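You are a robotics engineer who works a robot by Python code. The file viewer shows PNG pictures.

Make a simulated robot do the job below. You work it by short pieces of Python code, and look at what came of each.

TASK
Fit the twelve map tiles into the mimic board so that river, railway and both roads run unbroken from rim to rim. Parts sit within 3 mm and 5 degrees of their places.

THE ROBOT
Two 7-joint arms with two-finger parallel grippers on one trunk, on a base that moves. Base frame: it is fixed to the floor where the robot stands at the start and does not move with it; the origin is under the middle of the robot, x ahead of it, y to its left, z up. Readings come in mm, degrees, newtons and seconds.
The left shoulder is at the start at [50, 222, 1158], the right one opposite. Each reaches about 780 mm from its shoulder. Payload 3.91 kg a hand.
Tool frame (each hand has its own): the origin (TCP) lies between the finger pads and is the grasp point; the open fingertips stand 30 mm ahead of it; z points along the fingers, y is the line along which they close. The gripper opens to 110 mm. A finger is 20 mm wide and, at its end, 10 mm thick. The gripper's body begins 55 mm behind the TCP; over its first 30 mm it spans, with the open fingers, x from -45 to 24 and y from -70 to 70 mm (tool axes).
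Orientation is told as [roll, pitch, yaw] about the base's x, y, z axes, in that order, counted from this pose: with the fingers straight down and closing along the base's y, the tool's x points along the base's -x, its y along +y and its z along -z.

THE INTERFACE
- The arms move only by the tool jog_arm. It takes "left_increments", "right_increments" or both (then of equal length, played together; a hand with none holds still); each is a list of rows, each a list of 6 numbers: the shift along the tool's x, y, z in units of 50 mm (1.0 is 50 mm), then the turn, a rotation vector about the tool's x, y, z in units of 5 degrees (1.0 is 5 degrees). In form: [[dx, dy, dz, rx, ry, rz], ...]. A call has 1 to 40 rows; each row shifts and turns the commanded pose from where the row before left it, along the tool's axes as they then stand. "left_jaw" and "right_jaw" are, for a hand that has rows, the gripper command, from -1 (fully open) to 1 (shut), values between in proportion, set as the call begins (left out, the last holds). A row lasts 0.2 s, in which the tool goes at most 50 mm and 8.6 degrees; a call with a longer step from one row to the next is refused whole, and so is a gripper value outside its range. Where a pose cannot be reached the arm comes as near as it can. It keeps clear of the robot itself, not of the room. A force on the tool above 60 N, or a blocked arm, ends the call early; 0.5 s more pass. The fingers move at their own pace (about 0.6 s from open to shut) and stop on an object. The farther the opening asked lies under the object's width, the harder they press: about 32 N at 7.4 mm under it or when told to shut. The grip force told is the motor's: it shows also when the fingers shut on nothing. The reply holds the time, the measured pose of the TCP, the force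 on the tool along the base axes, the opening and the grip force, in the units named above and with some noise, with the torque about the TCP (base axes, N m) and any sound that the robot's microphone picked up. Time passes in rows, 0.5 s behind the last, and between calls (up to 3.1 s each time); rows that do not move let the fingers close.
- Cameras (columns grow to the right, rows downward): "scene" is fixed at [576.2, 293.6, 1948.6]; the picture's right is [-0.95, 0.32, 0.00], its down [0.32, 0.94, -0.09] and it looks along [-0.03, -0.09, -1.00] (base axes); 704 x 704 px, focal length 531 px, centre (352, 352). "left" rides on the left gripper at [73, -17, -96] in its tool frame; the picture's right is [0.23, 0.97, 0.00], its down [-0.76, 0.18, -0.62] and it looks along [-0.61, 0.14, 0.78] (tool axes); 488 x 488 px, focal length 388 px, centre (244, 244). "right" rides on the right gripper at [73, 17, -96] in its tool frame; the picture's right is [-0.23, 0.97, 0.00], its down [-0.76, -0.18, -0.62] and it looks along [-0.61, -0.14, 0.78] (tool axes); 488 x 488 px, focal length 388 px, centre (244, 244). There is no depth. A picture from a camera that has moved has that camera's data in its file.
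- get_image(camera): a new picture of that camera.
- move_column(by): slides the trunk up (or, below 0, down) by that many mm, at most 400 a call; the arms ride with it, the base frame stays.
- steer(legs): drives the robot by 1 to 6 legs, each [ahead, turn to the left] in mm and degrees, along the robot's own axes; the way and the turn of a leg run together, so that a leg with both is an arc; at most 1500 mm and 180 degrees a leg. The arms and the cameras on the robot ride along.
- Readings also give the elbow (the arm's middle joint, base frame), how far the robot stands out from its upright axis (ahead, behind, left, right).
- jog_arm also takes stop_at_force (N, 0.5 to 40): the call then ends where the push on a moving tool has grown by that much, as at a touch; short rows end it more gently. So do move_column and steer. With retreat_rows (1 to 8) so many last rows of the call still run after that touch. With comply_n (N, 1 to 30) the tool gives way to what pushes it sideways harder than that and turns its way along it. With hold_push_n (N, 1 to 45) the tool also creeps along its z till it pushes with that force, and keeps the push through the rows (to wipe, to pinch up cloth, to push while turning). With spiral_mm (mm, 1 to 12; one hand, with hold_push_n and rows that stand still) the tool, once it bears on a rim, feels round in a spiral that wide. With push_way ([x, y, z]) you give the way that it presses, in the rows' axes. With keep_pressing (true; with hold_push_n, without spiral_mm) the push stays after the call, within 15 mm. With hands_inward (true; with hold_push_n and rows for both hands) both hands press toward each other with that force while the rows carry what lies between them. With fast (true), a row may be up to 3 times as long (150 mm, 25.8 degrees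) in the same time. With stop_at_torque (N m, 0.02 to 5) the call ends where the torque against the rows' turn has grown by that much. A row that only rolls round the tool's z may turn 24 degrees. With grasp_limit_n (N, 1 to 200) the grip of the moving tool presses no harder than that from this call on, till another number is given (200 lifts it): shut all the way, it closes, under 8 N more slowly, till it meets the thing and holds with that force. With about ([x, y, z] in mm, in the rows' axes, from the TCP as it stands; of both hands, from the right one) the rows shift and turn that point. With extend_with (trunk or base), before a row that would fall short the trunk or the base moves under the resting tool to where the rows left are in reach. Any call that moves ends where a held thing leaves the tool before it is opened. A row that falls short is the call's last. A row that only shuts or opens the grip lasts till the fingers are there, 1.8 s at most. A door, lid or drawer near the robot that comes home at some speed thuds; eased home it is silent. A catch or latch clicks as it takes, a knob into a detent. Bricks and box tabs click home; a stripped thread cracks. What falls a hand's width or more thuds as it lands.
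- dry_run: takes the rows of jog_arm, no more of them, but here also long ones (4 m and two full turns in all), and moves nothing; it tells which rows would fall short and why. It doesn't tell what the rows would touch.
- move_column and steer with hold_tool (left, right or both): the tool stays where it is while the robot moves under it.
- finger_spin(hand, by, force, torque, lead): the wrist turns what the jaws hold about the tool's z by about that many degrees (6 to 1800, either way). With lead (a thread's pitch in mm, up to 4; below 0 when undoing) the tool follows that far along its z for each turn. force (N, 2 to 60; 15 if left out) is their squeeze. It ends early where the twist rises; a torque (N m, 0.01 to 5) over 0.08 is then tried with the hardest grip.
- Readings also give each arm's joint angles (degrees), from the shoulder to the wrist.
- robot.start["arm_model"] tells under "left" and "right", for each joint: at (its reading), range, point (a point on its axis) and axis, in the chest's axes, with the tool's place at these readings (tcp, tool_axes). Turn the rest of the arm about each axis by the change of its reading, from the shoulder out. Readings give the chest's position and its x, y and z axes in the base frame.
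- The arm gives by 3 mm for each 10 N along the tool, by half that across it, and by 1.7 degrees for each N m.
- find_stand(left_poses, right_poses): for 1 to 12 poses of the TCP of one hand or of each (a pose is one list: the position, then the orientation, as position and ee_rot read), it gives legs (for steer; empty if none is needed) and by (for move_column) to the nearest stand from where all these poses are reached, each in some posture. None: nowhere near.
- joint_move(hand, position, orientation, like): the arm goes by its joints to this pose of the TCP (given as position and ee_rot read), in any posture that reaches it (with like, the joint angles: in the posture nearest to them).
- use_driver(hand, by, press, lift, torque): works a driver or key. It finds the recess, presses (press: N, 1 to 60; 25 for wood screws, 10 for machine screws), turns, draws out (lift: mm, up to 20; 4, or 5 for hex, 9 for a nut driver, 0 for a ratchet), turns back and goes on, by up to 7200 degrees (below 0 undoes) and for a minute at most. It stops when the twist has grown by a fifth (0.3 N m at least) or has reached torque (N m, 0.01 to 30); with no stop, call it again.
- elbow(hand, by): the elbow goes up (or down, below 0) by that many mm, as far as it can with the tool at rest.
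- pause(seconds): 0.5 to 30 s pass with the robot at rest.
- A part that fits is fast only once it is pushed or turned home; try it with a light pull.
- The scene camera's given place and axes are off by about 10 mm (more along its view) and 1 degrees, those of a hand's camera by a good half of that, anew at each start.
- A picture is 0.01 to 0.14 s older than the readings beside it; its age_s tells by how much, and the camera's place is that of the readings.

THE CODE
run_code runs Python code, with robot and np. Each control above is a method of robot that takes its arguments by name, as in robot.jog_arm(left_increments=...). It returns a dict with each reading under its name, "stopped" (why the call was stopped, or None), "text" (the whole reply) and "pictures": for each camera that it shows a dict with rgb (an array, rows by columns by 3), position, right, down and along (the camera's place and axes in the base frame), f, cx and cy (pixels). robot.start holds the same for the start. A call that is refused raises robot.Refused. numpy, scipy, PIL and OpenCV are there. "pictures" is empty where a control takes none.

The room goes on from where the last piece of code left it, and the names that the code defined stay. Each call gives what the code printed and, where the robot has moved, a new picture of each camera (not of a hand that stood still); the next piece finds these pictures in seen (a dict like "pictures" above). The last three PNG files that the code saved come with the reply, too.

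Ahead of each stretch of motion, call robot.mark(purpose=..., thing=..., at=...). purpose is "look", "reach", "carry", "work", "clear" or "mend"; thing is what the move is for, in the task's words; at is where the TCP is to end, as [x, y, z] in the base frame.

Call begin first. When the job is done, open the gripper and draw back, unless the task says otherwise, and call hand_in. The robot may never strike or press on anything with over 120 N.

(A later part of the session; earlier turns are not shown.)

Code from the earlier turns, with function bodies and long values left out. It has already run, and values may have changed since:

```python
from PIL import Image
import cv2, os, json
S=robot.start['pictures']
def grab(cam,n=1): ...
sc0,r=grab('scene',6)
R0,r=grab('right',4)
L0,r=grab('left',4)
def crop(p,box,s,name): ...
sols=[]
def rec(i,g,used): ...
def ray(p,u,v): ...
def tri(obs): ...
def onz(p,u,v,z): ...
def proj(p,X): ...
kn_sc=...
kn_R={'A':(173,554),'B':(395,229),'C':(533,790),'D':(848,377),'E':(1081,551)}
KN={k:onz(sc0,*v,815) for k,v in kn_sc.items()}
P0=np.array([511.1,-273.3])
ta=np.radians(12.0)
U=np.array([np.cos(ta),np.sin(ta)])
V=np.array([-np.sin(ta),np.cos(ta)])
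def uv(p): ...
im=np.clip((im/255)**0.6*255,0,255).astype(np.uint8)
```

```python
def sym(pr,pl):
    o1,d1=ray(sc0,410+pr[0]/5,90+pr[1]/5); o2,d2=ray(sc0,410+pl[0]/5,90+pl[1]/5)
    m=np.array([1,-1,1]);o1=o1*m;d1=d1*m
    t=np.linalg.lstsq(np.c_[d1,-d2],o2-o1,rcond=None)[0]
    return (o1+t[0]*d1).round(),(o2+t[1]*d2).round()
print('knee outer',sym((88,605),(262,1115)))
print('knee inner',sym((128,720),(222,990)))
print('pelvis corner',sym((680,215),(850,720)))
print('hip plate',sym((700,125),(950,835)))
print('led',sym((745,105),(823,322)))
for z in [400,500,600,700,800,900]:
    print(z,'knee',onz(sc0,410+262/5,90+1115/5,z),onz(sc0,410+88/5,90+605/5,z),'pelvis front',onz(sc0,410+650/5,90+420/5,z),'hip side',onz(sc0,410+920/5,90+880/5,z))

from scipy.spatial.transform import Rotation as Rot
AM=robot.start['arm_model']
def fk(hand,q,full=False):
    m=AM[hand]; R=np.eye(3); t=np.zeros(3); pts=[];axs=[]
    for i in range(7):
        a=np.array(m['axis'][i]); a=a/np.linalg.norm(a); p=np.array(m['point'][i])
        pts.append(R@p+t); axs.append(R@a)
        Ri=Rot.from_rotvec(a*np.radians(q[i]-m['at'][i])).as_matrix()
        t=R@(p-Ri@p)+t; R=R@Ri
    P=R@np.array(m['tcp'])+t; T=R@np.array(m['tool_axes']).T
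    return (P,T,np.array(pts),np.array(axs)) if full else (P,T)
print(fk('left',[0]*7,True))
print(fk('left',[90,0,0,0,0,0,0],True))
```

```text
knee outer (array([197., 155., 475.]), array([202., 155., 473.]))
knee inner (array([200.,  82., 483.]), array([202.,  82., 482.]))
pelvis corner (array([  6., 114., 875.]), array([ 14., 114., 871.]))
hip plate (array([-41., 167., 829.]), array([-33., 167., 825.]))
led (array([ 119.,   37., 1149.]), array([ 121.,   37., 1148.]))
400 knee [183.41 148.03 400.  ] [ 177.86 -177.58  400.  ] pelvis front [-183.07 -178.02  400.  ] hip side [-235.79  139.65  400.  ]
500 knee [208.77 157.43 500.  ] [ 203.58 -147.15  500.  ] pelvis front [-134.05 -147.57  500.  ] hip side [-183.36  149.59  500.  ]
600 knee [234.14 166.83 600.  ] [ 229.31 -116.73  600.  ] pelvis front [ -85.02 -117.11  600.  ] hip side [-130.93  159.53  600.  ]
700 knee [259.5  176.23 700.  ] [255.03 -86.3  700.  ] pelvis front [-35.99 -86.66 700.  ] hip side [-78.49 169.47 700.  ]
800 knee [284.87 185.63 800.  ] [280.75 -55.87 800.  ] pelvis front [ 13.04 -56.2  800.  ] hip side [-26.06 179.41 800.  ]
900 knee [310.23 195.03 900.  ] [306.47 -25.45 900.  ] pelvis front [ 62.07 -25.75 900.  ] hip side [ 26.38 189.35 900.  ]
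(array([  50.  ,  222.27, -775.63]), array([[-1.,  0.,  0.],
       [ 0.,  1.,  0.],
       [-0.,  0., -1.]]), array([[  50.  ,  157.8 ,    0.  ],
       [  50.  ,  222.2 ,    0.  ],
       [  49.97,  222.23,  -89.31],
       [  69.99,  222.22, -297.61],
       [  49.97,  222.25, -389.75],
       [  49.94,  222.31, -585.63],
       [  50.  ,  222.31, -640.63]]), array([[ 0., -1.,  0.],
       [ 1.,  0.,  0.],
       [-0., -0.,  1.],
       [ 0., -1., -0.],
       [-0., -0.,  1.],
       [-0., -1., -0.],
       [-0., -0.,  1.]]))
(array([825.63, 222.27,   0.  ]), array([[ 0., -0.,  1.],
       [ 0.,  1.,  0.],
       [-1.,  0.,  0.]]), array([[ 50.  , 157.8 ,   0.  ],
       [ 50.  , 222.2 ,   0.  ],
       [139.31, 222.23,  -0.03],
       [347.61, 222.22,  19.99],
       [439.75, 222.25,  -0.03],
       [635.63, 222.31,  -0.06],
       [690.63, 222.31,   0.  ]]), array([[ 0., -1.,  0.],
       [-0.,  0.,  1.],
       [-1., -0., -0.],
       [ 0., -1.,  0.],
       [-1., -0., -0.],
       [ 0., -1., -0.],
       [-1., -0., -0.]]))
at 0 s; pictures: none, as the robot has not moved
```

```python
from scipy.optimize import least_squares
def Rz(a): return Rot.from_euler('z',a,degrees=True).as_matrix()
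T0=np.diag([-1.,1,-1])
def eul2R(e): return Rot.from_euler('xyz',e,degrees=True).as_matrix()@T0
def R2eul(R): return Rot.from_matrix(R@T0.T).as_euler('xyz',degrees=True)
def toolR(gam,tilt=0):  # gam: heading of the camera side (tool +x); tilt: fingers lean towards that side
    return Rz(gam)@Rot.from_euler('y',-tilt,degrees=True).as_matrix()@np.diag([1.,-1,-1])
print(R2eul(toolR(180)),toolR(0,25))
for k in ['right','left']:
    p=S[k]; Rt=eul2R(robot.start[k+'_ee_rot']); print(k,Rt.T@(p['position']-np.array(robot.start[k+'_position'])),(Rt.T@np.c_[p['right'],p['down'],p['along']]).T.round(4).tolist())
DEL=dict(A=-61,B=170.6,C=28,D=93.6,E=152,F=2.6,G=41.6,H=4,I=87.6,J=-73.4,K=-98,L=-143)
CELL={t:rc for rc,(t,e) in sols[0].items()}
BC=np.array([606.5,322.8]); BA=12.3
def cellxy(t):
    r,c=CELL[t]; return BC+Rz(BA)[:2,:2]@np.array([(1-r)*51,(1.5-c)*51])
for hs,us,vs in [(45,-25,380),(45,-25,350),(55,-15,380),(40,-35,400)]:
    sh=P0+us*U+vs*V; h=hs+12; ax=sh-Rz(h)[:2,:2]@np.array([50,-222])
    print('stand',ax,h,uv(ax))
    for t in 'ABCDEFGHIJKL':
        a=KN[t][:2]-sh;b=cellxy(t)-sh
        print('  ',t,round(np.linalg.norm(a)),round(np.degrees(np.arctan2(a[1],a[0]))-h),'|',round(np.linalg.norm(b)),round(np.degrees(np.arctan2(b[1],b[0]))-h),end=';')
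    print()
for j4 in [2,8,20,30,144]:
    P,T,pts,_=fk('right',[0,0,0,j4,0,0,0],True); print(j4,np.linalg.norm(pts[5]-pts[1]))
```

```text
[ 0.  0. -0.] [[ 0.91  0.    0.42]
 [ 0.   -1.    0.  ]
 [ 0.42  0.   -0.91]]
right [ 72.37  16.83 -95.3 ] [[-0.2304, 0.9731, -0.0012], [-0.7612, -0.181, -0.6229], [-0.6063, -0.1427, 0.7824]]
left [ 73.13 -18.04 -95.67] [[0.2274, 0.9738, -0.0013], [-0.7623, 0.1773, -0.6226], [-0.606, 0.1426, 0.7826]]
stand [194.22 172.17] 57 [-217.33  501.62]
   A 323 -106 | 322 9;   B 202 -108 | 289 -12;   C 367 -82 | 219 -16;   D 204 -71 | 248 -6;   E 274 -54 | 360 -10;   F 618 -69 | 333 -17;   G 526 -63 | 392 -3;   H 614 -56 | 283 2;   I 492 -49 | 265 -21;   J 609 -42 | 355 2;   K 562 -29 | 313 -25;   L 494 20 | 320 -4;
stand [200.46 142.83] 57 [-217.33  471.62]
   A 298 -103 | 347 12;   B 176 -104 | 307 -7;   C 349 -78 | 235 -10;   D 193 -63 | 268 -1;   E 270 -48 | 378 -6;   F 606 -67 | 348 -12;   G 518 -60 | 412 0;   H 609 -53 | 306 6;   I 491 -45 | 279 -16;   J 611 -39 | 377 5;   K 571 -26 | 324 -20;   L 522 21 | 340 0;
stand [193.53 135.99] 67 [-225.53  466.38]
   A 318 -117 | 316 0;   B 198 -121 | 281 -21;   C 359 -93 | 211 -25;   D 195 -82 | 240 -14;   E 264 -65 | 352 -19;   F 609 -80 | 324 -26;   G 517 -73 | 384 -12;   H 604 -66 | 276 -6;   I 482 -59 | 256 -30;   J 599 -52 | 348 -7;   K 553 -39 | 303 -34;   L 490 11 | 312 -13;
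stand [187.98 207.96] 52 [-216.    537.92]
   A 346 -101 | 313 10;   B 225 -103 | 288 -11;   C 387 -79 | 219 -17;   D 222 -70 | 244 -6;   E 287 -53 | 357 -8;   F 635 -66 | 333 -16;   G 542 -60 | 386 -2;   H 628 -52 | 276 3;   I 504 -46 | 267 -21;   J 618 -39 | 348 4;   K 567 -26 | 316 -24;   L 481 23 | 315 -3;
2 586.2810839390921
8 587.0300338749199
20 583.7045489912041
30 576.0457673738521
144 219.1045074275812
at 0 s; pictures: none, as the robot has not moved
```

```python
for i in range(4):
    p=robot.get_image(camera='right')['pictures']['right']; print(p['position'],np.round(p['along'],5).tolist(),np.round(p['right'],5).tolist())
def rows_from(p0,R0,poses):
    out=[]
    for p,R in poses:
        out.append([*(R0.T@(np.asarray(p)-p0)/50),*(Rot.from_matrix(R0.T@R).as_rotvec(degrees=True)/5)]); p0=np.asarray(p,float);R0=R
    return [[float(x) for x in r] for r in out]
hs,us,vs=45,-25,385
sh=P0+us*U+vs*V; h=hs+12; ax=sh-Rz(h)[:2,:2]@np.array([50,-222]); print(ax,h)
def torob(p,R): return Rz(-h)@(np.asarray(p,float)-np.r_[ax,0]),Rz(-h)@R
pc=np.array(robot.start['right_position']);Rc=eul2R(robot.start['right_ee_rot'])
def lin(pa,ga,ta,pb,gb,tb,n):
    # polar path about the shoulder (world frame)
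    a=pa[:2]-sh;b=pb[:2]-sh;ra,rb=np.linalg.norm(a),np.linalg.norm(b);aa,ab=np.arctan2(a[1],a[0]),np.arctan2(b[1],b[0])
    o=[]
    for s in np.linspace(0,1,n+1)[1:]:
        r=ra+(rb-ra)*s;an=aa+(ab-aa)*s
        o.append((np.r_[sh+r*np.array([np.cos(an),np.sin(an)]),pa[2]+(pb[2]-pa[2])*s],toolR(ga+(gb-ga)*s,ta+(tb-ta)*s)))
    return o
pw=Rz(h)@pc+np.r_[ax,0]; gw=180+h
for t,g,tl in [('F',0,25),('H',10,25),('J',40,25),('K',70,0),('K',70,15),('B',-60,0),('A',40,0),('L',170,0),('G',20,0)]:
    off=-toolR(g,tl)[:,2]*22
    a=np.r_[KN[t][:2],808]+off; b=np.r_[cellxy(t),825]+off[2]*np.array([0,0,1])+Rz(DEL[t])@np.r_[off[:2],0]
    up=np.array([0,0,55.])
    ps=lin(pw,gw,0,a+up,g,tl,10)+[(a,toolR(g,tl)),(a+up,toolR(g,tl))]+lin(a+up,g,tl,b+up*.6,g+DEL[t],tl,10)+[(b,toolR(g+DEL[t],tl))]
    r=robot.dry_run(right_increments=rows_from(pc,Rc,[torob(*x) for x in ps]))
    print(t,g,tl,r['text'])
print(r.keys())
```

```text
[ 328.2  -22.6 1225.8] [0.6065, -0.1416, -0.7824] [0.2287, 0.9735, 0.0012]
[ 328.2  -22.6 1225.8] [0.6065, -0.1416, -0.7824] [0.2287, 0.9735, 0.0012]
[ 328.2  -22.6 1225.8] [0.6065, -0.1416, -0.7824] [0.2287, 0.9735, 0.0012]
[ 328.2  -22.6 1225.8] [0.6065, -0.1416, -0.7824] [0.2287, 0.9735, 0.0012]
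[193.18 177.07] 57
F 0 25 every row is in reach
H 10 25 every row is in reach
J 40 25 every row is in reach
K 70 0 every row is in reach
K 70 15 every row is in reach
B -60 0 every row is in reach
A 40 0 every row is in reach
L 170 0 every row is in reach
G 20 0 every row is in reach
dict_keys(['stopped', 'text', 'every row is in reach', 'pictures'])
at 0 s; pictures: scene
```

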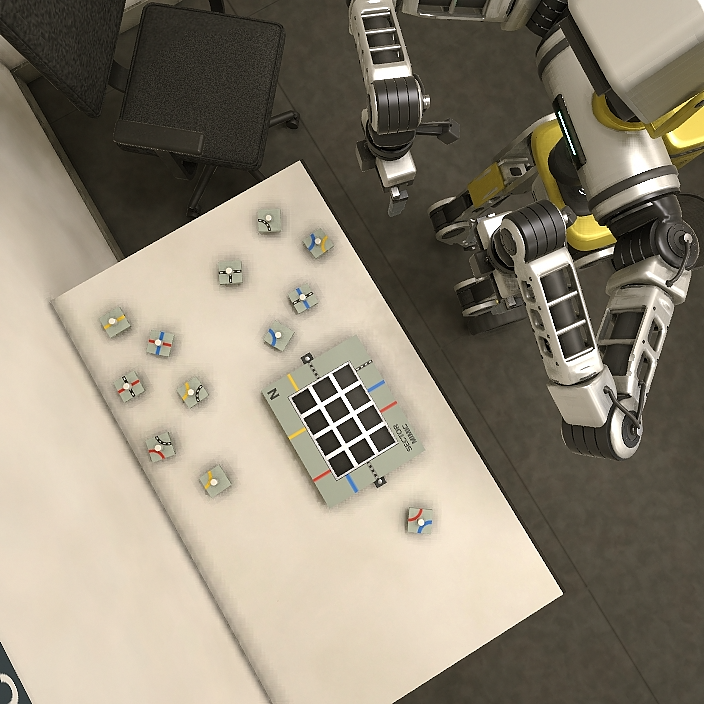

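```python
sc0,_=grab('scene',16); R0,_=grab('right',8); L0,_=grab('left',8)
print(np.abs(sc0['fl']-S['scene']['rgb']).mean(), np.abs(R0['fl']-S['right']['rgb']).mean())
import pickle; pickle.dump((sc0,R0,L0),open('init.pkl','wb'))
def rectify(p,c,z,yaw,half,s):
    n=int(2*half*s); g=(np.arange(n)-n/2+.5)/s
    X,Y=np.meshgrid(g,g); # picture up = +x(local), picture right = -y
    P=np.stack([-Y,-X,0*X],-1)@Rz(yaw).T+np.r_[c[:2],z]
    q=proj(p,P).astype(np.float32)-.5
    return cv2.remap(p['rgb'],q[...,0],q[...,1],cv2.INTER_CUBIC)
crop(R0,(320,150,440,255),10,'a.png')
crop(L0,(195,190,400,320),6,'b.png')
print(R0['rgb'][222,197],R0['rgb'][217,200],R0['rgb'][211,200],R0['rgb'][250,240],R0['rgb'][233,208])
```

```text
0.6367062 6.556603
[186 187 162] [189 190 164] [149 150 126] [247 232 208] [254 249 224]
at 0 s; pictures: a.png, b.png
```

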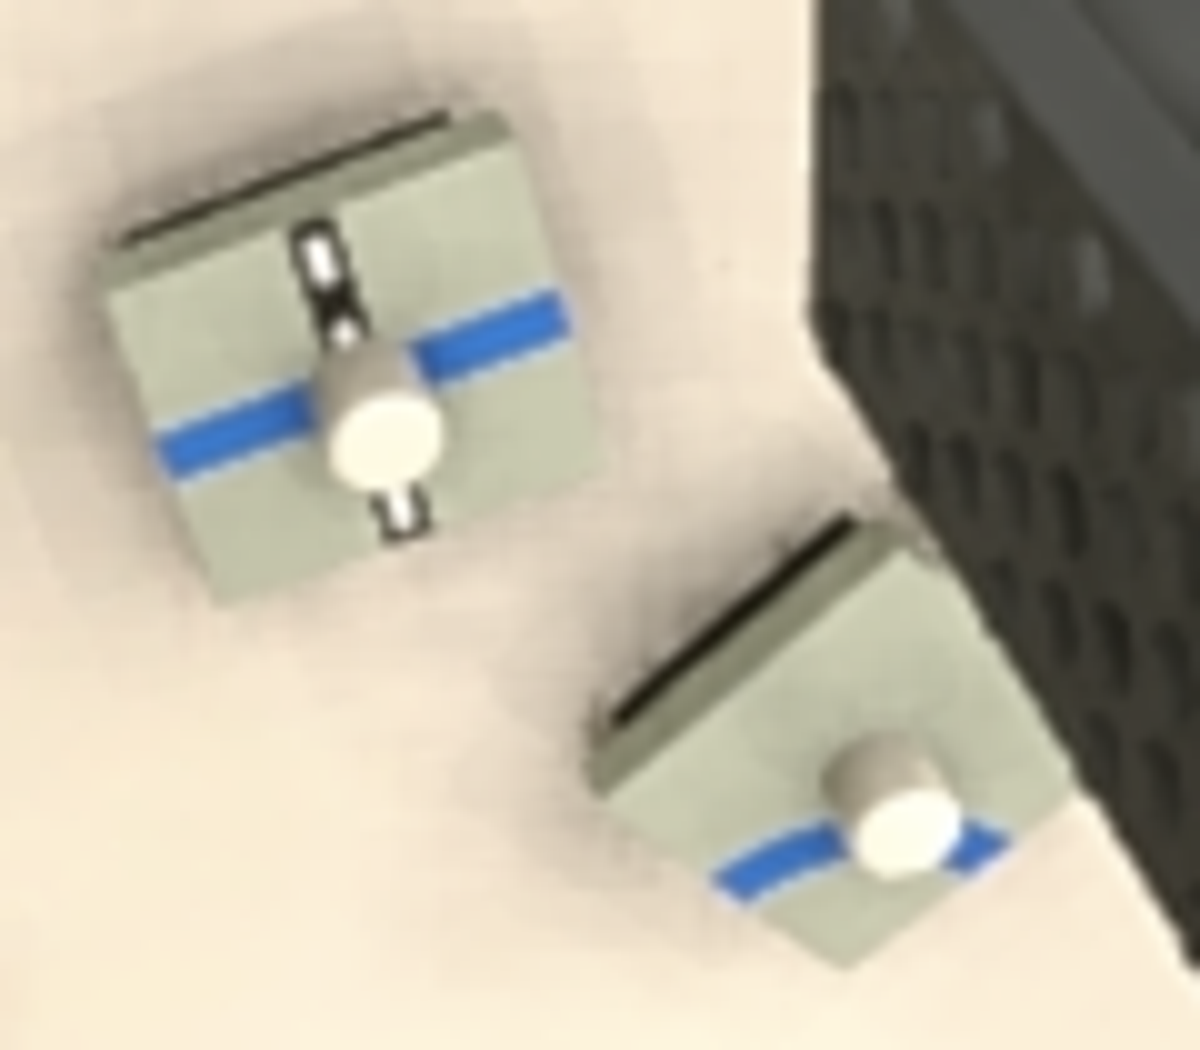

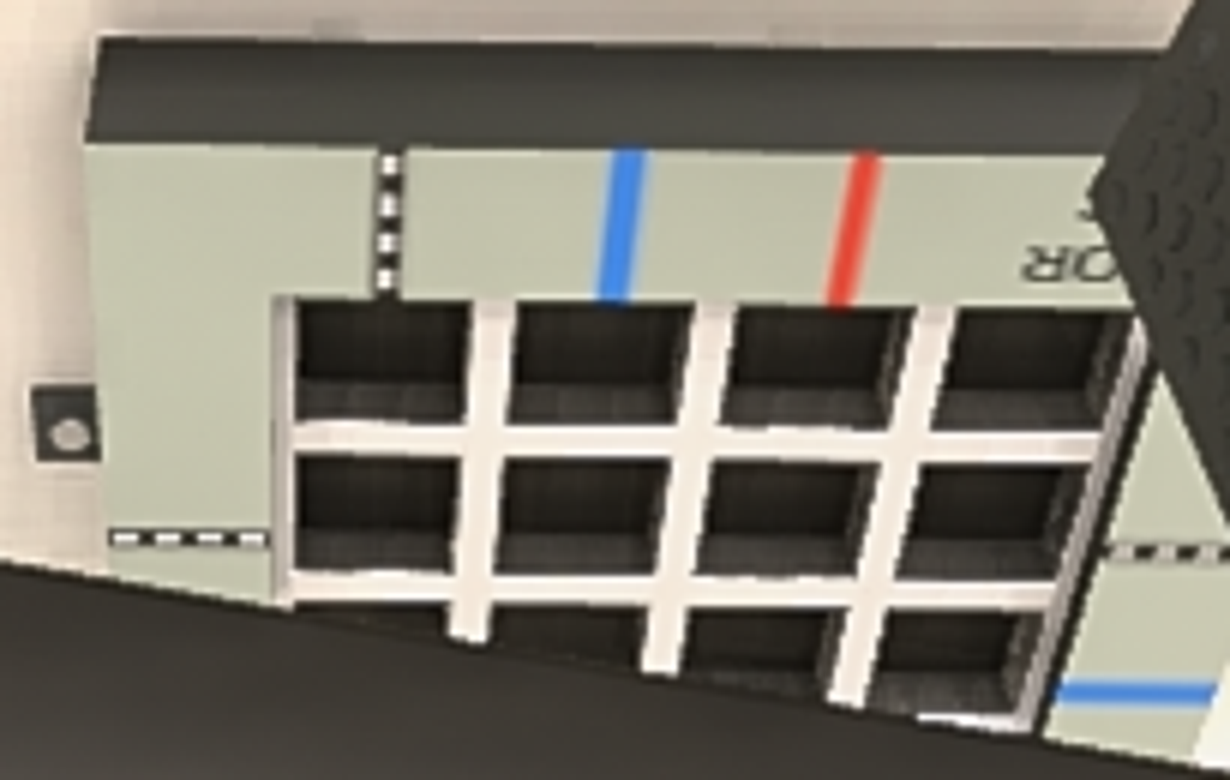

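```python
TN='ABCDEFGHIJKL'
def corr(p,c):   # c: shift (camera axes right,down,along; mm), rotvec (deg)
    M=np.c_[p['right'],p['down'],p['along']]; u_,_,vt=np.linalg.svd(M); M=u_@vt
    M2=M@Rot.from_rotvec(c[3:6],degrees=True).as_matrix()
    q=dict(p); q['position']=np.asarray(p['position'],float)+M@c[:3]; q['right'],q['down'],q['along']=M2.T; return q
# yaw of a tile: heading of the side that is to face N on the board
init=dict(zt=770.,h1=22.,h2=42.,a=25.,bx=606.5,by=322.8,byaw=12.3,pit=51.,zg=797.,zb=805.,ox=118.,oy=143.,rx=77.,ry=102.5)
for t in TN: init[t+'x'],init[t+'y']=KN[t][:2]; init[t+'w']=BA-DEL[t]
for c in 'slr':
    for i in range(6): init[c+str(i)]=0.
def cc(P,c): return np.array([P[c+str(i)] for i in range(6)])
def tcorners(P,t): return np.array([np.r_[np.array([P[t+'x'],P[t+'y']])+Rz(P[t+'w'])[:2,:2]@np.array(s)*P['a'],P['zt']+P['h1']] for s in [(1,1),(1,-1),(-1,-1),(-1,1)]])
def bpt(P,x,y,z): return np.r_[np.array([P['bx'],P['by']])+Rz(P['byaw'])[:2,:2]@np.array([x,y]),z]
f45=lambda q:(170+q[0]/4.5,110+q[1]/4.5); f10=lambda q:(320+q[0]/10,150+q[1]/10); f6=lambda q:(195+q[0]/6,190+q[1]/6); f35=lambda q:(80+q[0]/3.5,170+q[1]/3.5); fs6=lambda q:(240+q[0]/6,315+q[1]/6)
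obsC=[('r','A',[f45(q) for q in [(89,456),(264,461),(261,598),(97,595)]]),('r','B',[f45(q) for q in [(436,73),(523,236),(362,323),(265,173)]]),('r','C',[f45(q) for q in [(456,704),(612,706),(598,813),(450,812)]]),
('r','D',[f10(q) for q in [(107,295),(516,143),(604,463),(218,607)]]),('r','E',[f10(q) for q in [(600,797),(908,547),(1078,793),(848,970)]]),('l','D',[f35(q) for q in [(70,187),(200,188),(213,284),(95,283)]])]
obsK=[('s',t,kn_sc[t]) for t in TN]+[('r',t,f45(kn_R[t])) for t in 'ABC']+[('r','D',f10((386,440))),('r','E',f10((908,831))),('l','D',f35((132,257)))]
obsB=[('l',lambda P:bpt(P,-P['ox'],-P['oy'],P['zb']),f6((85,143))),('l',lambda P:bpt(P,-P['ox'],-P['oy'],P['zt']),f6((98,37))),('r',lambda P:bpt(P,-P['ox'],-P['oy'],P['zb']),(473,104)),('r',lambda P:bpt(P,-P['ox'],-P['oy'],P['zt']),(455,91.5)),
('l',lambda P:bpt(P,-P['rx'],-P['ry'],P['zb']),f6((272,294)))]
for (i,j),q in {(-.5,-1):(484,441),(-.5,0):(694,444),(-.5,1):(904,447),(.5,-1):(474,590),(.5,0):(666,592),(.5,1):(860,594)}.items():
    obsB.append(('l',lambda P,i=i,j=j:bpt(P,i*P['pit'],j*P['pit'],P['zg']),f6(q)))
for j,q,q2,s1,s2 in [(-1.5,(390,147),(388,297),(793,273),(697,328)),(-.5,(629,149),(613,299),(868,397),(770,454)),(.5,(868,151),(840,306),(940,522),(843,579))]:
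    for c,qq,key in [('l',f6(q),'ox'),('l',f6(q2),'rx'),('s',fs6(s1),'ox'),('s',fs6(s2),'rx')]:
        obsB.append((c,lambda P,j=j,key=key:bpt(P,-P[key],j*P['pit'],P['zb']),qq))
for (i,j),q,q2 in [((-1,-1),(697,120),(655,273)),((-1,1),(1113,808),(950,768)),((1,1),(540,1157),(582,997)),((1,-1),(128,457),(286,492))]:
    obsB+= [('s',lambda P,i=i,j=j:bpt(P,i*P['ox'],j*P['oy'],P['zb']),fs6(q)),('s',lambda P,i=i,j=j:bpt(P,i*P['rx'],j*P['ry'],P['zb']),fs6(q2))]
init.update(tx=511.,ty=-273.,tw=12.)
obsB+=[('s',lambda P:np.array([P['tx'],P['ty'],P['zt']]),(300.5,160)),('r',lambda P:np.array([P['tx'],P['ty'],P['zt']]),(92,165.5))]
keys=list(init)
base={'s':sc0,'l':L0,'r':R0}
def res0(x):
    P=dict(zip(keys,x)); C={c:corr(base[c],cc(P,c)) for c in 'slr'}; o=[]
    for c,t,qs in obsC:
        pr=proj(C[c],tcorners(P,t)); qs=np.array(qs); pr0=pr-pr.mean(0); 
        for q in qs: o+=list(pr[np.argmin(np.linalg.norm(pr0-(q-qs.mean(0)),axis=1))]-q)
    for c,t,q in obsK: o+=list(proj(C[c],np.array([P[t+'x'],P[t+'y'],P['zt']+P['h2']]))-q)
    for c,f,q in obsB: o+=list(proj(C[c],f(P))-q)
    for c,q in [('s',(563,594)),('l',(120,125.5)),('l',(480,129))]:
        X=onz(C[c],*q,P['zt']); o.append(((X[:2]-[P['tx'],P['ty']])@Rz(P['tw'])[:2,0])*.4)
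    o=list(np.array(o)/0.4)
    o+=list(cc(P,'s')/[7,7,12,.7,.7,.7])+list(cc(P,'l')/[3.5,3.5,5,.4,.4,.4])+list(cc(P,'r')/[3.5,3.5,5,.4,.4,.4])
    o+=[(P[t+'w']-init[t+'w'])/5 for t in TN]
    return np.array(o)
s=least_squares(res0,[init[k] for k in keys]); P1=dict(zip(keys,s.x)); sd=np.sqrt(np.diag(np.linalg.inv(s.jac.T@s.jac)))
print(np.sqrt(np.mean(s.fun**2))); print({k:(round(P1[k],1),round(e,1)) for k,e in zip(keys,sd.tolist())}.__repr__().replace('np.float64',''))
```

```text
1.5284970085699325
{'zt': ((793.9), 7.4), 'h1': ((18.2), 1.0), 'h2': ((31.6), 1.1), 'a': ((24.1), 0.3), 'bx': ((588.1), 5.2), 'by': ((332.1), 4.5), 'byaw': ((12.4), 0.3), 'pit': ((50.0), 0.7), 'zg': ((826.9), 7.0), 'zb': ((835.7), 6.8), 'ox': ((115.5), 1.6), 'oy': ((139.5), 1.9), 'rx': ((75.1), 1.1), 'ry': ((100.2), 1.4), 'Ax': ((605.6), 5.4), 'Ay': ((-130.8), 4.3), 'Aw': ((74.9), 0.5), 'Bx': ((521.1), 4.4), 'By': ((-49.0), 3.4), 'Bw': ((-162.5), 0.5), 'Cx': ((719.7), 6.7), 'Cy': ((-46.4), 3.8), 'Cw': ((-13.3), 0.6), 'Dx': ((589.9), 5.1), 'Dy': ((58.0), 3.1), 'Dw': ((-78.6), 0.4), 'Ex': ((664.8), 6.0), 'Ey': ((118.5), 3.2), 'Ew': ((-143.7), 0.5), 'Fx': ((986.8), 10.4), 'Fy': ((-19.2), 4.5), 'Fw': ((9.7), 5.0), 'Gx': ((908.6), 9.2), 'Gy': ((54.7), 3.9), 'Gw': ((-29.3), 5.0), 'Hx': ((997.1), 10.5), 'Hy': ((122.5), 4.2), 'Hw': ((8.3), 5.0), 'Ix': ((873.2), 8.7), 'Iy': ((176.3), 3.9), 'Iw': ((-75.3), 5.0), 'Jx': ((971.3), 10.2), 'Jy': ((265.2), 4.7), 'Jw': ((85.7), 5.0), 'Kx': ((881.7), 9.0), 'Ky': ((368.9), 5.4), 'Kw': ((110.3), 5.0), 'Lx': ((501.4), 4.9), 'Ly': ((582.9), 7.5), 'Lw': ((155.3), 5.0), 's0': ((-1.8), 5.8), 's1': ((-4.0), 5.3), 's2': ((2.3), 9.9), 's3': ((-0.4), 0.3), 's4': ((1.0), 0.3), 's5': ((-0.3), 0.3), 'l0': ((1.9), 2.8), 'l1': ((2.1), 2.9), 'l2': ((-2.8), 3.4), 'l3': ((-0.3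), 0.3), 'l4': ((-0.3), 0.2), 'l5': ((0.0), 0.2), 'r0': ((-1.0), 2.9), 'r1': ((-1.6), 2.8), 'r2': ((3.4), 3.6), 'r3': ((0.5), 0.2), 'r4': ((0.4), 0.3), 'r5': ((-0.0), 0.2), 'tx': ((497.1), 4.5), 'ty': ((-247.8), 5.6), 'tw': ((12.3), 0.3)}
at 0 s; pictures: none, as the robot has not moved
```

```python
P0=np.array([P1['tx'],P1['ty']]); U=Rz(12.3)[:2,0]; V=Rz(12.3)[:2,1]
LOG=[]
def show(r,keys=('time_s','stopped','right_position','right_ee_rot','right_ft_force','right_ft_torque','right_gripper_width','right_grasp_force','right_joint angles','right_elbow','chest position')):
    print('; '.join(f"{k.replace('right_','')}={r.get(k)}" for k in keys))
    extra=[k for k in r if k not in robot.start and k!='pictures']
    if extra: print('  extra:',{k:r[k] for k in extra})
robot.mark(purpose='reach',thing='map tiles (stand at the table)',at=[415,519,1130])
r=robot.steer(legs=[[0,44.3],[262,13]]); last=r
print(r['text'])
```

```text
time_s: 4.2
left_position: [183.8, 545.7, 1141.8]
left_ee_rot: [-0.1, -0.1, 57.7]
left_ft_force: [0.3, 0.8, 0.9]
left_ft_torque: [0.02, 0.05, -0.05]
left_gripper_width: 110.1
left_grasp_force: 0.0
left_joint angles: [106.0, 48.2, -68.2, 124.6, -60.4, 110.2, -96.0]
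left_elbow: [-62.1, 647.8, 1225.1]
right_position: [414.8, 522.5, 1130.6]
right_ee_rot: [0.0, 0.0, 57.5]
right_ft_force: [0.1, 0.1, -0.1]
right_ft_torque: [-0.02, 0.0, 0.0]
right_gripper_width: 110.3
right_grasp_force: 0.0
right_joint angles: [97.7, 17.8, -68.5, 94.2, -80.3, 113.0, -100.2]
right_elbow: [597.9, 329.1, 1204.6]
trunk travel left (down, up): [-400.0, 82.0]
robot x, y, heading: [165.7, 204.1, 57.9]
stands out: [447.0, 293.0, 499.0, 361.0]
chest position: [165.9, 205.9, 1159.4]
chest axes: [[0.5359, 0.8443, -0.0002], [-0.8443, 0.5359, 0.0], [0.0001, 0.0002, 1.0]]
at 4 s; pictures: scene, right, left
```

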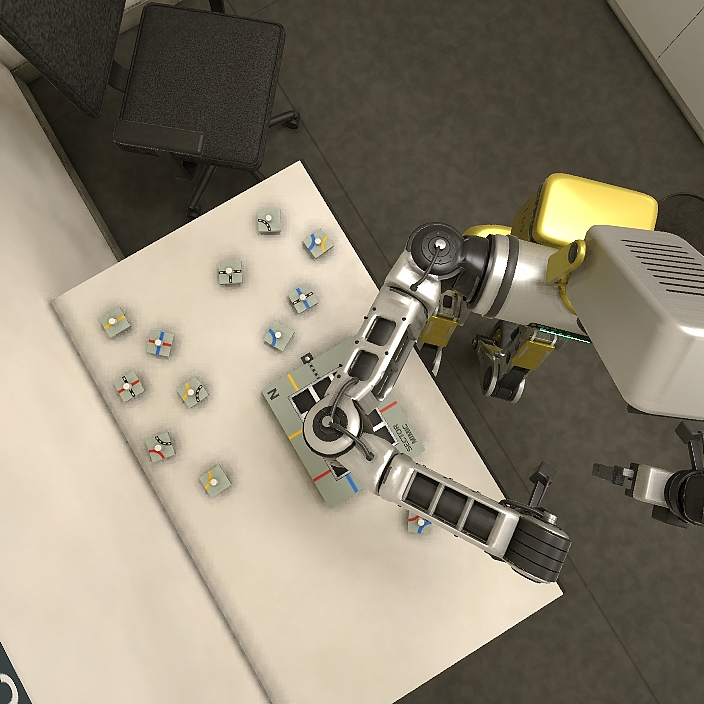

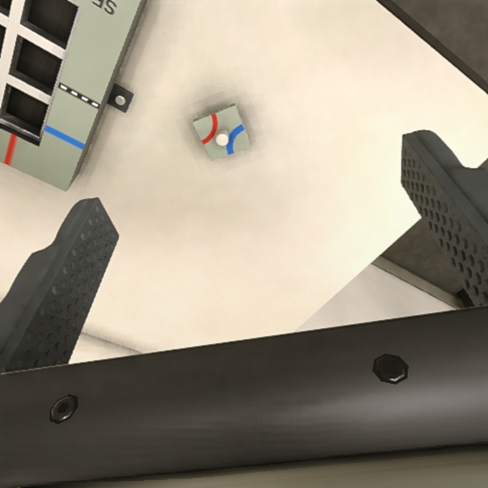

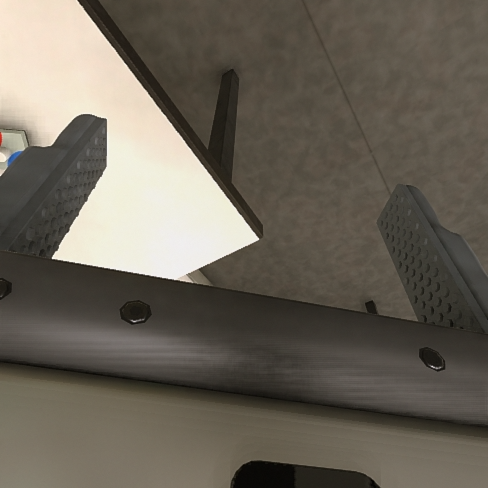

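```python
R1,_=grab('right',6); L1,_=grab('left',4); sc1,_=grab('scene',6)
# nominal mount from start data
Mn=np.array([[-0.2287,0.9735,0.],[-0.7615,-0.1790,-0.6229],[-0.6064,-0.1425,0.7823]]).T
cn=np.array([73.,17,-96]); al=-cn/np.linalg.norm(cn); print(al, (np.array([0,0,-2.])-cn)/np.linalg.norm(np.array([0,0,-2.])-cn))
u_,_,vt=np.linalg.svd(Mn); Mn=u_@vt
for p,rr in [(R0,robot.start),(R1,last)]:
    Rt=eul2R(rr['right_ee_rot']); print(Rt.T@(p['position']-np.array(rr['right_position'])),(Rt.T@np.c_[p['right'],p['down'],p['along']]).T.round(4).tolist())
tc=dict(position=cn,right=Mn[:,0],down=Mn[:,1],along=Mn[:,2],f=388.,cx=244.,cy=244.)
for y in (-55.1,55.1):
    for x in (10,-10): print(x,y,proj(tc,np.array([x,y,30.])))
def gridcrop(p,box,s,name,gam=1,step=10):
    im=np.clip((p['rgb'][box[1]:box[3],box[0]:box[2]]/255.)**gam*255,0,255).astype(np.uint8)
    im=cv2.resize(im,None,fx=s,fy=s,interpolation=cv2.INTER_CUBIC)
    for x in range((box[0]//step+1)*step,box[2],step):
        cv2.line(im,(int((x-box[0])*s),0),(int((x-box[0])*s),8),(255,0,0),1); cv2.putText(im,str(x),(int((x-box[0])*s)-12,20),0,.4,(255,0,0))
    for y in range((box[1]//step+1)*step,box[3],step):
        cv2.line(im,(0,int((y-box[1])*s)),(8,int((y-box[1])*s)),(255,0,0),1); cv2.putText(im,str(y),(10,int((y-box[1])*s)+4),0,.4,(255,0,0))
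    if name: Image.fromarray(im).save(name)
    return im
Image.fromarray(np.hstack([gridcrop(R1,(50,180,130,280),8,None,.6),gridcrop(R1,(385,115,465,215),8,None,.6)])).save('a.png')
gridcrop(R1,(0,0,280,200),5,'b.png',step=20)
```

```text
[-0.6  -0.14  0.79] [-0.61 -0.14  0.78]
[ 72.37  16.83 -95.3 ] [[-0.2304, 0.9731, -0.0012], [-0.7612, -0.181, -0.6229], [-0.6063, -0.1427, 0.7824]]
[ 71.95  17.83 -95.  ] [[-0.226, 0.9741, -0.0008], [-0.7613, -0.1771, -0.6237], [-0.6077, -0.1404, 0.7817]]
10 -55.1 [ 96.82 197.54]
-10 -55.1 [119.18 238.21]
10 55.1 [396.13 133.73]
-10 55.1 [395.65 184.24]
at 4 s; pictures: a.png, b.png
```

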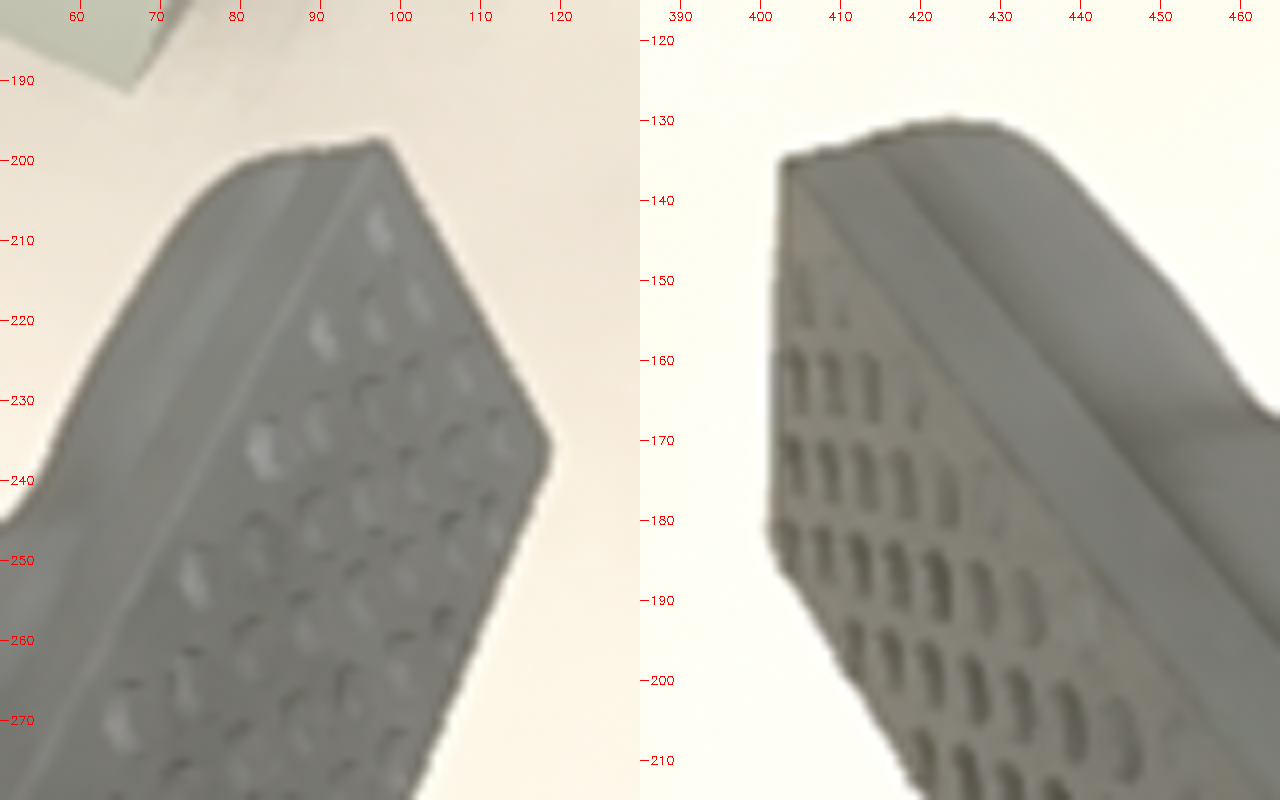

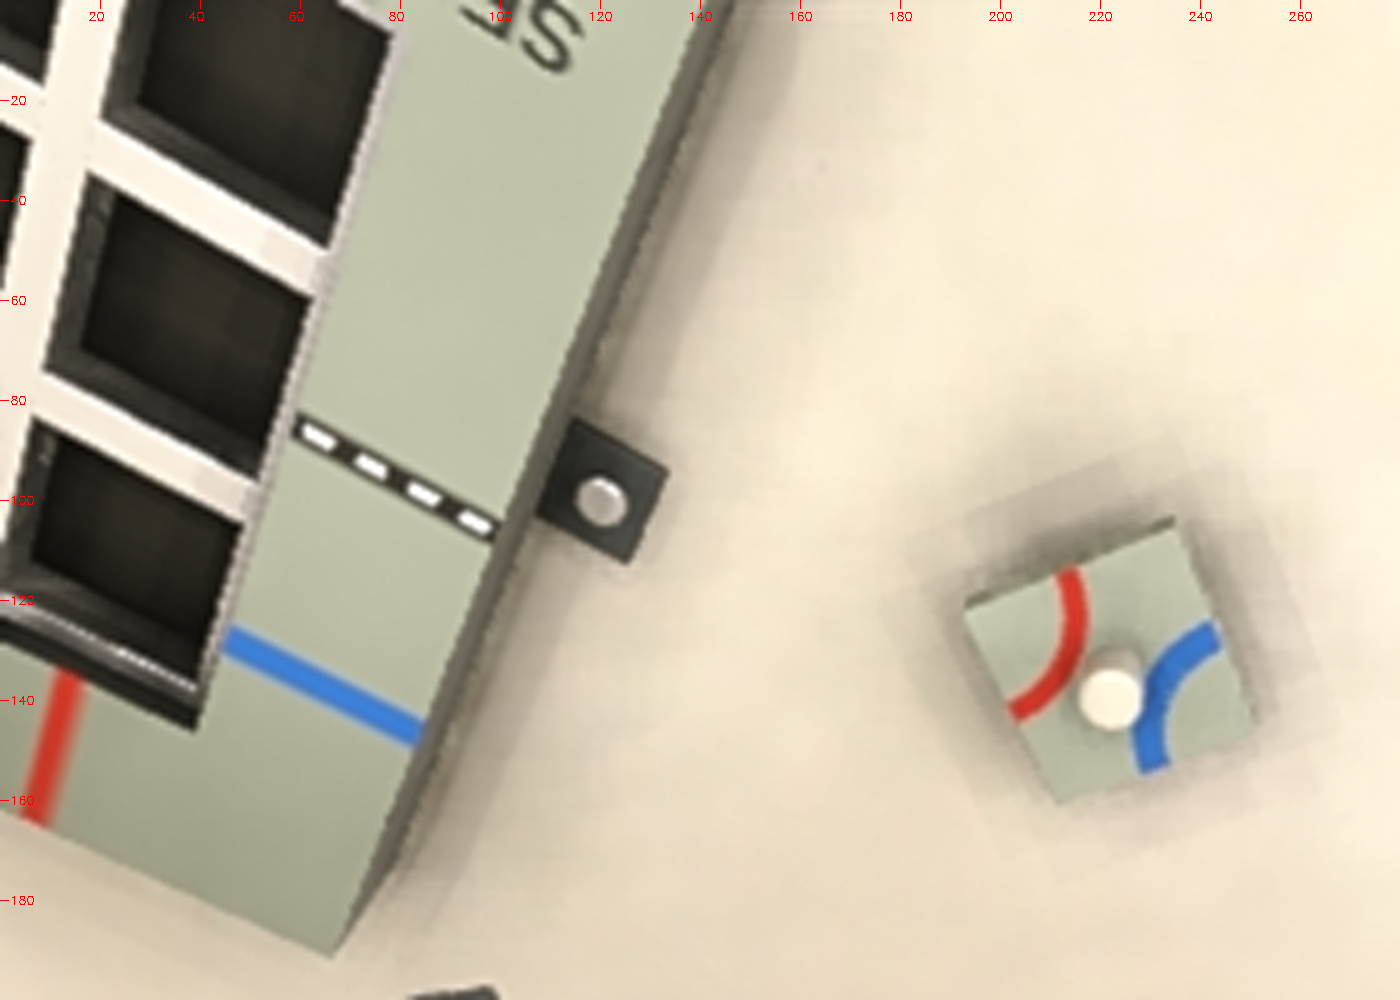

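```python
src=r'''
from scipy.ndimage import map_coordinates, gaussian_filter1d
cn=np.array([72.6,17.2,-95.6])
Mn=np.array([[-0.2280,0.9737,0.],[-0.7615,-0.1785,-0.6231],[-0.6068,-0.1420,0.7821]]).T
u_,_,vt=np.linalg.svd(Mn); Mn=u_@vt
def camM(p):
    M=np.c_[p['right'],p['down'],p['along']]; u_,_,vt=np.linalg.svd(M); return u_@vt
def tool_of(p):
    R=camM(p)@Mn.T; return np.asarray(p['position'],float)-R@cn,R
def ycc(img):
    f=img.astype(np.float32); Y=f@np.array([.3,.59,.11],np.float32)
    return np.stack([Y,(f[...,1]-f[...,0])*2.5,(f[...,2]-Y)*1.5],-1)
class View:
    def __init__(s,p,cam,name,tiles=None,width=110.,held=None):
        s.p={k:v for k,v in p.items() if k not in('fl',)}; s.cam=cam; s.name=name; s.F=ycc(p.get('fl',p['rgb'])); s.tiles=dict(tiles or {}); s.width=width; s.meas=[]; s.held=held
        s.M=camM(p); s.o=np.asarray(p['position'],float); s.tp,s.tR=tool_of(p); s.board=True
def camof(P,v):
    c=np.array([P[v.cam+str(i)] for i in range(6)]); o,M=v.o,v.M
    if v.name+':0' in P:
        n=np.array([P[v.name+':%d'%i] for i in range(6)]); dR=Rot.from_rotvec(n[3:],degrees=True).as_matrix()
        o=v.tp+n[:3]+dR@(o-v.tp); M=dR@M
    M2=M@Rot.from_rotvec(c[3:],degrees=True).as_matrix()
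    return dict(position=o+M@c[:3],right=M2[:,0],down=M2[:,1],along=M2[:,2],f=v.p['f'],cx=v.p['cx'],cy=v.p['cy'])
def toolcam(P):
    c=np.array([P['r%d'%i] for i in range(6)]); M2=Mn@Rot.from_rotvec(c[3:],degrees=True).as_matrix()
    return dict(position=cn+Mn@c[:3],right=M2[:,0],down=M2[:,1],along=M2[:,2],f=388.,cx=244.,cy=244.)
def rz(a):
    a=np.radians(a);c,s=np.cos(a),np.sin(a); return np.array([[c,-s,0],[s,c,0],[0,0,1.]])
def tpose(P,key):  # centre of the top face, axes
    z=P[key+'z'] if key+'z' in P else P['zt']+P['h1']
    R=rz(P[key+'w'])
    if key+'rx' in P: R=Rot.from_rotvec([P[key+'rx'],P[key+'ry'],0],degrees=True).as_matrix()@R
    return np.array([P[key+'x'],P[key+'y'],z]),R
def bpose(P): return np.array([P['bx'],P['by'],0.]),rz(P['byaw'])
SQ=np.array([(1,1),(1,-1),(-1,-1),(-1,1)],float)
STR=[('b',0,-1,-.5),('r',0,-1,.5),('y',0,1,-.5),('r',0,1,1.5),('y',1,-1,1),('b',1,1,1)]  # colour, axis, side, offset in pitches
def seg(P,e):   # local end points of a model edge; the inside lies to the right of A->B seen from above
    k=e[0]
    if k=='t': a=P['a']; return np.r_[SQ[e[1]]*a,0],np.r_[SQ[(e[1]+1)%4]*a,0]
    if k=='o': d=np.array([P['ox'],P['oy']]); return np.r_[SQ[e[1]]*d,P['zb']],np.r_[SQ[(e[1]+1)%4]*d,P['zb']]
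    if k=='r': d=np.array([1.5*P['pit']+P['rm'],2*P['pit']+P['rm']]); return np.r_[SQ[(e[1]+1)%4]*d,P['zb']],np.r_[SQ[e[1]]*d,P['zb']]
    if k=='p':
        c=np.array([(1-e[1])*P['pit'],(1.5-e[2])*P['pit']]); a=P['ah']
        return np.r_[c+SQ[(e[3]+1)%4]*a,P['zg']],np.r_[c+SQ[e[3]]*a,P['zg']]
    if k=='s':
        col,axs,sd,off=STR[e[1]]; w=P['w'+col]*e[2]; lo=(1.5,2)[axs]*P['pit']+2; hi=(P['ox'],P['oy'])[axs]-2
        A=np.array([sd*lo,off*P['pit']+w]);B=np.array([sd*hi,off*P['pit']+w])
        if axs: A=A[::-1];B=B[::-1]
        n=np.array([(B-A)[1],-(B-A)[0]]); out=np.array([0,e[2]]) if not axs else np.array([e[2],0])
        if n@out<0: A,B=B,A
        return np.r_[A,P['zb']],np.r_[B,P['zb']]
def hull_mask(mask,pts,grow):
    m=np.zeros_like(mask); h=cv2.convexHull(np.round(np.clip(pts,-3000,3000)-.5).astype(np.int32)); cv2.fillConvexPoly(m,h,1)
    if grow: cv2.polylines(m,[h],True,1,int(2*grow+1))
    mask|=m
def occl(P,v,C,skip=None,fing=True):
    H=v.F.shape[0]; m=np.zeros((H,H),np.uint8)
    if v.cam=='r' and fing:
        T=toolcam(P)
        for sg in(-1,1):
            w=v.width/2
            hull_mask(m,proj(T,np.array([[x,sg*y,z] for x in(-10.5,10.5) for y,z in[(w-.5,30.5),(w+7,30.5),(w+11,24),(w+13,5),(w-.5,-50),(w+13,-50)]])),3)
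            hull_mask(m,proj(T,np.array([[x,sg*y,z] for x in(-12,12) for y,z in[(w+3,3),(w+22,-3),(w+3,-50),(w+26,-50)]])),3)
        cv2.fillConvexPoly(m,np.array([[0,366],[488,300],[488,488],[0,488]],np.int32),1)
    if v.cam=='l':
        for poly in([[0,160],[80,108],[112,110],[112,175],[55,265],[0,265]],[[372,220],[400,178],[420,178],[488,245],[488,340],[415,330]],[[0,245],[488,326],[488,488],[0,488]]): cv2.fillConvexPoly(m,np.array(poly,np.int32),1)
    return m
def tile_occ(P,v,C,key,m,plate=True):
    c,R=tpose(P,key); an=np.arange(12)*np.pi/6; hk=P['h2']-P['h1']
    kn=np.array([[P['rk']*np.cos(a),P['rk']*np.sin(a),z] for a in an for z in(0,hk)])@R.T+c
    if ((kn-C['position'])@C['along']).min()<20: return
    hull_mask(m,proj(C,kn),2)
    if plate:
        pts=np.array([[*(s*a),z] for s in SQ for a,z in[(P['a'],0),(P['a'],-9),(20,-P['h1'])]])@R.T+c
        if ((pts-C['position'])@C['along']).min()>20: hull_mask(m,proj(C,pts),2)
def probe(F,q,n,search,kind,mask,tw=1.5):
    # q: points (N,2), n: outward normals (N,2)
    ts=np.arange(-search-3,search+3.01,.25); tg=np.c_[-n[:,1],n[:,0]]; ws=np.linspace(-tw,tw,3)
    Q=q[:,None,None,:]+n[:,None,None,:]*ts[None,:,None,None]+tg[:,None,None,:]*ws[None,None,:,None]-.5
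    pr=np.stack([map_coordinates(F[...,c],[Q[...,1],Q[...,0]],order=1,mode='nearest').mean(2) for c in range(3)],-1)
    g=gaussian_filter1d(pr,2.6,axis=1,order=1)*4; G=np.linalg.norm(g,axis=2); out=[];H=F.shape[0]
    for i in range(len(q)):
        best=None
        pk=[j for j in range(11,len(ts)-11) if G[i,j]>=G[i,j-1] and G[i,j]>G[i,j+1] and G[i,j]>4.5]
        for j in pk:
            ins=pr[i,max(j-9,0)]; ou=pr[i,min(j+9,len(ts)-1)]
            if kind=='g': ok=ins[0]>120 and -9<ins[1]<22 and -60<ins[2]<-8
            elif kind=='w': ok=ins[0]>150 and ins[0]-ou[0]>60
            elif kind=='k': ok=ins[0]>215 and ins[0]-ou[0]>15
            elif kind=='s': ok=ins[0]>120 and -12<ins[1]<25 and np.linalg.norm((ou-ins)[1:])>50
            if not ok: continue
            sc=min(G[i,j],25)*np.exp(-.5*(ts[j]/(.6*search))**2)*(1+.02*G[i,j]/25)
            if best is None or sc>best[0]: best=(sc,j)
        if best is None: continue
        j=best[1]; d=G[i,j-1]-2*G[i,j]+G[i,j+1]; t=ts[j]+(.125*(G[i,j-1]-G[i,j+1])/d if d<0 else 0)
        x=q[i]+n[i]*t; bad=False
        for xx in(x,q[i],x-n[i]*2):
            if not(3<xx[0]<H-3 and 3<xx[1]<H-3) or mask[int(xx[1]),int(xx[0])]: bad=True
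        if not bad: out.append(x)
    return np.array(out).reshape(-1,2)
def meas_seg(v,C,A,B,search,kind,mask,gap=None,sp=3.):
    if min((A-C['position'])@C['along'],(B-C['position'])@C['along'])<25:
        ss=np.linspace(0,1,41); X=A+ss[:,None]*(B-A); ok=(X-C['position'])@C['along']>25
        if ok.sum()<3: return np.zeros((0,2))
        A,B=X[ok][0],X[ok][-1]
    a,b=proj(C,A),proj(C,B); L=np.linalg.norm(b-a)
    if L<8: return np.zeros((0,2))
    n=int(min(max(L/sp,4),200)); mg=min(3.5/L,.2); ss=np.linspace(mg,1-mg,n)
    if gap: ss=ss[np.abs(ss-.5)>gap]
    q=proj(C,A+ss[:,None]*(B-A)); H=v.F.shape[0]; q=q[(q.min(1)>3)&(q.max(1)<H-3)]
    if len(q)<2: return np.zeros((0,2))
    d=(b-a)/L; nn=np.array([d[1],-d[0]])
    return probe(v.F,q,np.tile(nn,(len(q),1)),search,kind,mask)
def measure(P,v,search=3.,only=None,pockets=True):
    C=camof(P,v); m0=occl(P,v,C); ms=[]
    if getattr(v,'extra',None) is not None: m0|=v.extra
    for t,key in v.tiles.items():
        if only is not None and t not in only: continue
        c,R=tpose(P,key); dd=(c-C['position'])@C['along']
        if dd<40: continue
        qq=proj(C,c)
        if qq.min()<-60 or qq.max()>v.F.shape[0]+60: continue
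        if key[1:2]=='P' and not getattr(v,'placed',False): continue
        m=m0.copy(); tile_occ(P,v,C,key,m,False)
        if v.held and t!=v.held: tile_occ(P,v,C,v.tiles[v.held],m)
        for i in range(4):
            A,B=seg(P,('t',i)); q=meas_seg(v,C,R@A+c,R@B+c,search,'g',m,gap=.11)
            if len(q)>1: ms.append((key,('t',i),q))
        an=np.arange(20)*np.pi/10; ck=c+R[:,2]*(P['h2']-P['h1']); q=proj(C,ck+np.c_[np.cos(an),np.sin(an),0*an]@R.T*P['rk']); nn=q-proj(C,ck); nn/=np.linalg.norm(nn,axis=1)[:,None]
        m=m0.copy()
        if v.held and t!=v.held: tile_occ(P,v,C,v.tiles[v.held],m)
        q=probe(v.F,q,nn,min(search,np.linalg.norm(q[0]-proj(C,ck))*.7),'k',m,tw=.5)
        if len(q)>4: ms.append((key,('k',),q))
    if v.board and (only is None or 'b' in only):
        m=m0.copy()
        for t,key in v.tiles.items():
            if key[1:2]=='P': tile_occ(P,v,C,key,m,False)
            elif key[1:2]=='H': tile_occ(P,v,C,key,m)
        mp=m.copy(); full=[CELL[t] for t,key in v.tiles.items() if key[1:2]=='P']
        for t,key in v.tiles.items():
            if key[1:2]=='P': tile_occ(P,v,C,key,mp)
        c,R=bpose(P); es=[(('o',i),'g',m) for i in range(4)]+[(('r',i),'g',mp) for i in range(4)]+[(('s',i,s),'s',m) for i in range(6) for s in(-1,1)]
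        if pockets:
            for r_ in range(3):
                for c_ in range(4):
                    if (r_,c_) in full: continue
                    for i in range(4):
                        if (i==0 and r_==2) or False: pass
                        A,B=seg(P,('p',r_,c_,i)); mid=(A+B)/2
                        if abs(mid[0])>1.2*P['pit'] or abs(mid[1])>1.7*P['pit']: continue
                        es.append((('p',r_,c_,i),'w',mp))
        for e,kind,mm in es:
            A,B=seg(P,e); q=meas_seg(v,C,R@A+c,R@B+c,search,kind,mm,sp=4.)
            if len(q)>1: ms.append(('b',e,q))
    if only is None: v.meas=ms
    else: v.meas=[x for x in v.meas if not(x[0][0] in only)]+ms
    return ms
def vres(P,v,ms=None,split=False):
    C=camof(P,v); o=[]; cache={}
    for key,e,q in (v.meas if ms is None else ms):
        if key not in cache: cache[key]=bpose(P) if key=='b' else tpose(P,key)
        c,R=cache[key]
        d=C['along']+np.outer((q[:,0]-C['cx'])/C['f'],C['right'])+np.outer((q[:,1]-C['cy'])/C['f'],C['down'])
        if e[0]=='k':
            ck=c+R[:,2]*(P['h2']-P['h1']); s=((ck-C['position'])@R[:,2])/(d@R[:,2]); X=C['position']+d*s[:,None]
            o.append((np.linalg.norm(X-ck,axis=1)-P['rk'])*C['f']/s)
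        else:
            A,B=seg(P,e); a=R@A+c-C['position']; b=R@B+c-C['position']
            n=np.array([a[1]*b[2]-a[2]*b[1],a[2]*b[0]-a[0]*b[2],a[0]*b[1]-a[1]*b[0]])
            o.append(-d@n*C['f']/np.hypot(n@C['right'],n@C['down']))
    if split: return o
    return np.concatenate(o) if o else np.zeros(0)
def vw(v,ms=None):
    w=[np.full(len(q),min(1,np.sqrt(6/len(q)))*(.6 if e[0]=='p' else 1)) for key,e,q in (v.meas if ms is None else ms)]
    return np.concatenate(w) if w else np.zeros(0)
def solve(P,views,free,priors,extra=None,iters=8,sig=.4,verbose=False):
    P=dict(P); free=list(free); idx={k:i for i,k in enumerate(free)}; n=len(free)
    class Tr(dict):
        def __getitem__(s,k): s.used.add(k); return dict.__getitem__(s,k)
    blocks=[(lambda P,v=v:vres(P,v)/sig,vw(v)) for v in views if v.meas]
    if extra: blocks+=[(f,None) for f in extra]
    dep=[]
    for f,w in blocks:
        T=Tr(P); T.used=set(); f(T); dep.append([k for k in free if k in T.used])
    for it in range(iters):
        H=np.zeros((n,n)); g=np.zeros(n); cs=max(1.5,6*.6**it)
        for (f,w),dk in zip(blocks,dep):
            r0=f(P); J=np.zeros((len(r0),len(dk)))
            for j,k in enumerate(dk):
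                P[k]+=1e-3; J[:,j]=(f(P)-r0)/1e-3; P[k]-=1e-3
            W=np.ones(len(r0)) if w is None else w**2/(1+(r0/cs)**2)
            ii=[idx[k] for k in dk]; H[np.ix_(ii,ii)]+=J.T@(J*W[:,None]); g[ii]+=J.T@(W*r0)
        for k in free:
            mu,sd=priors.get(k,(P[k],30.)); H[idx[k],idx[k]]+=1/sd**2; g[idx[k]]+=(P[k]-mu)/sd**2
        dx=-np.linalg.solve(H,g)
        for k in free: P[k]=float(P[k]+dx[idx[k]])
        if np.abs(dx).max()<.005 and it>3: break
    return P,dict(zip(free,np.sqrt(np.diag(np.linalg.inv(H))).tolist()))
def overlay(P,v,box=None,s=2,name='a.png'):
    H=v.F.shape[0]; box=box or (0,0,H,H); im=cv2.resize(v.p['rgb'][box[1]:box[3],box[0]:box[2]],None,fx=s,fy=s,interpolation=cv2.INTER_CUBIC).copy()
    C=camof(P,v); f=lambda q:tuple(int(round((x*s-.5)*16)) for x in (np.asarray(q)-box[:2]))
    for (key,e,q),r in zip(v.meas,vres(P,v,split=True)):
        if e[0]!='k':
            c,R=bpose(P) if key=='b' else tpose(P,key); A,B=seg(P,e); X=(A+np.linspace(0,1,21)[:,None]*(B-A))@R.T+c; X=X[(X-C['position'])@C['along']>25]
            if len(X)>1: cv2.line(im,f(proj(C,X[0])),f(proj(C,X[-1])),(0,200,255),1,cv2.LINE_AA,4)
        for x,rr in zip(q,r): cv2.circle(im,f(x),20,(255,0,255) if abs(rr)>1 else (0,140,0),-1,cv2.LINE_AA,4)
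    if name: Image.fromarray(im).save(name)
    return im
def stats(P,views):
    for v in views:
        r=vres(P,v)
        if len(r): print(v.name,len(r),'med %.2f'%np.median(np.abs(r)),'out %.2f'%np.mean(np.abs(r)>1),end=' | ')
    print()
'''
open('vis.py','w').write(src); exec(src)
P={k:float(v) for k,v in P1.items()}; P.update(rm=.3,ah=20.,rk=6.,wb=3.2,wr=2.5,wy=2.5)
T0s={t:t for t in TN}
VS=[View(sc0,'s','s0v',T0s),View(R0,'r','R0',T0s),View(L0,'l','L0',T0s),View(R1,'r','R1',T0s)]
for v in VS: measure(P,v,3 if v.cam=='s' else 4)
stats(P,VS)
overlay(P,VS[0],(90,190,450,550),3.4,'a.png'); overlay(P,VS[3],(0,0,300,220),4,'b.png')
```

```text
s0v 828 med 0.32 out 0.03 | R0 257 med 0.51 out 0.13 | L0 317 med 0.32 out 0.03 | R1 38 med 3.26 out 0.84 |
at 4 s; pictures: a.png, b.png
```

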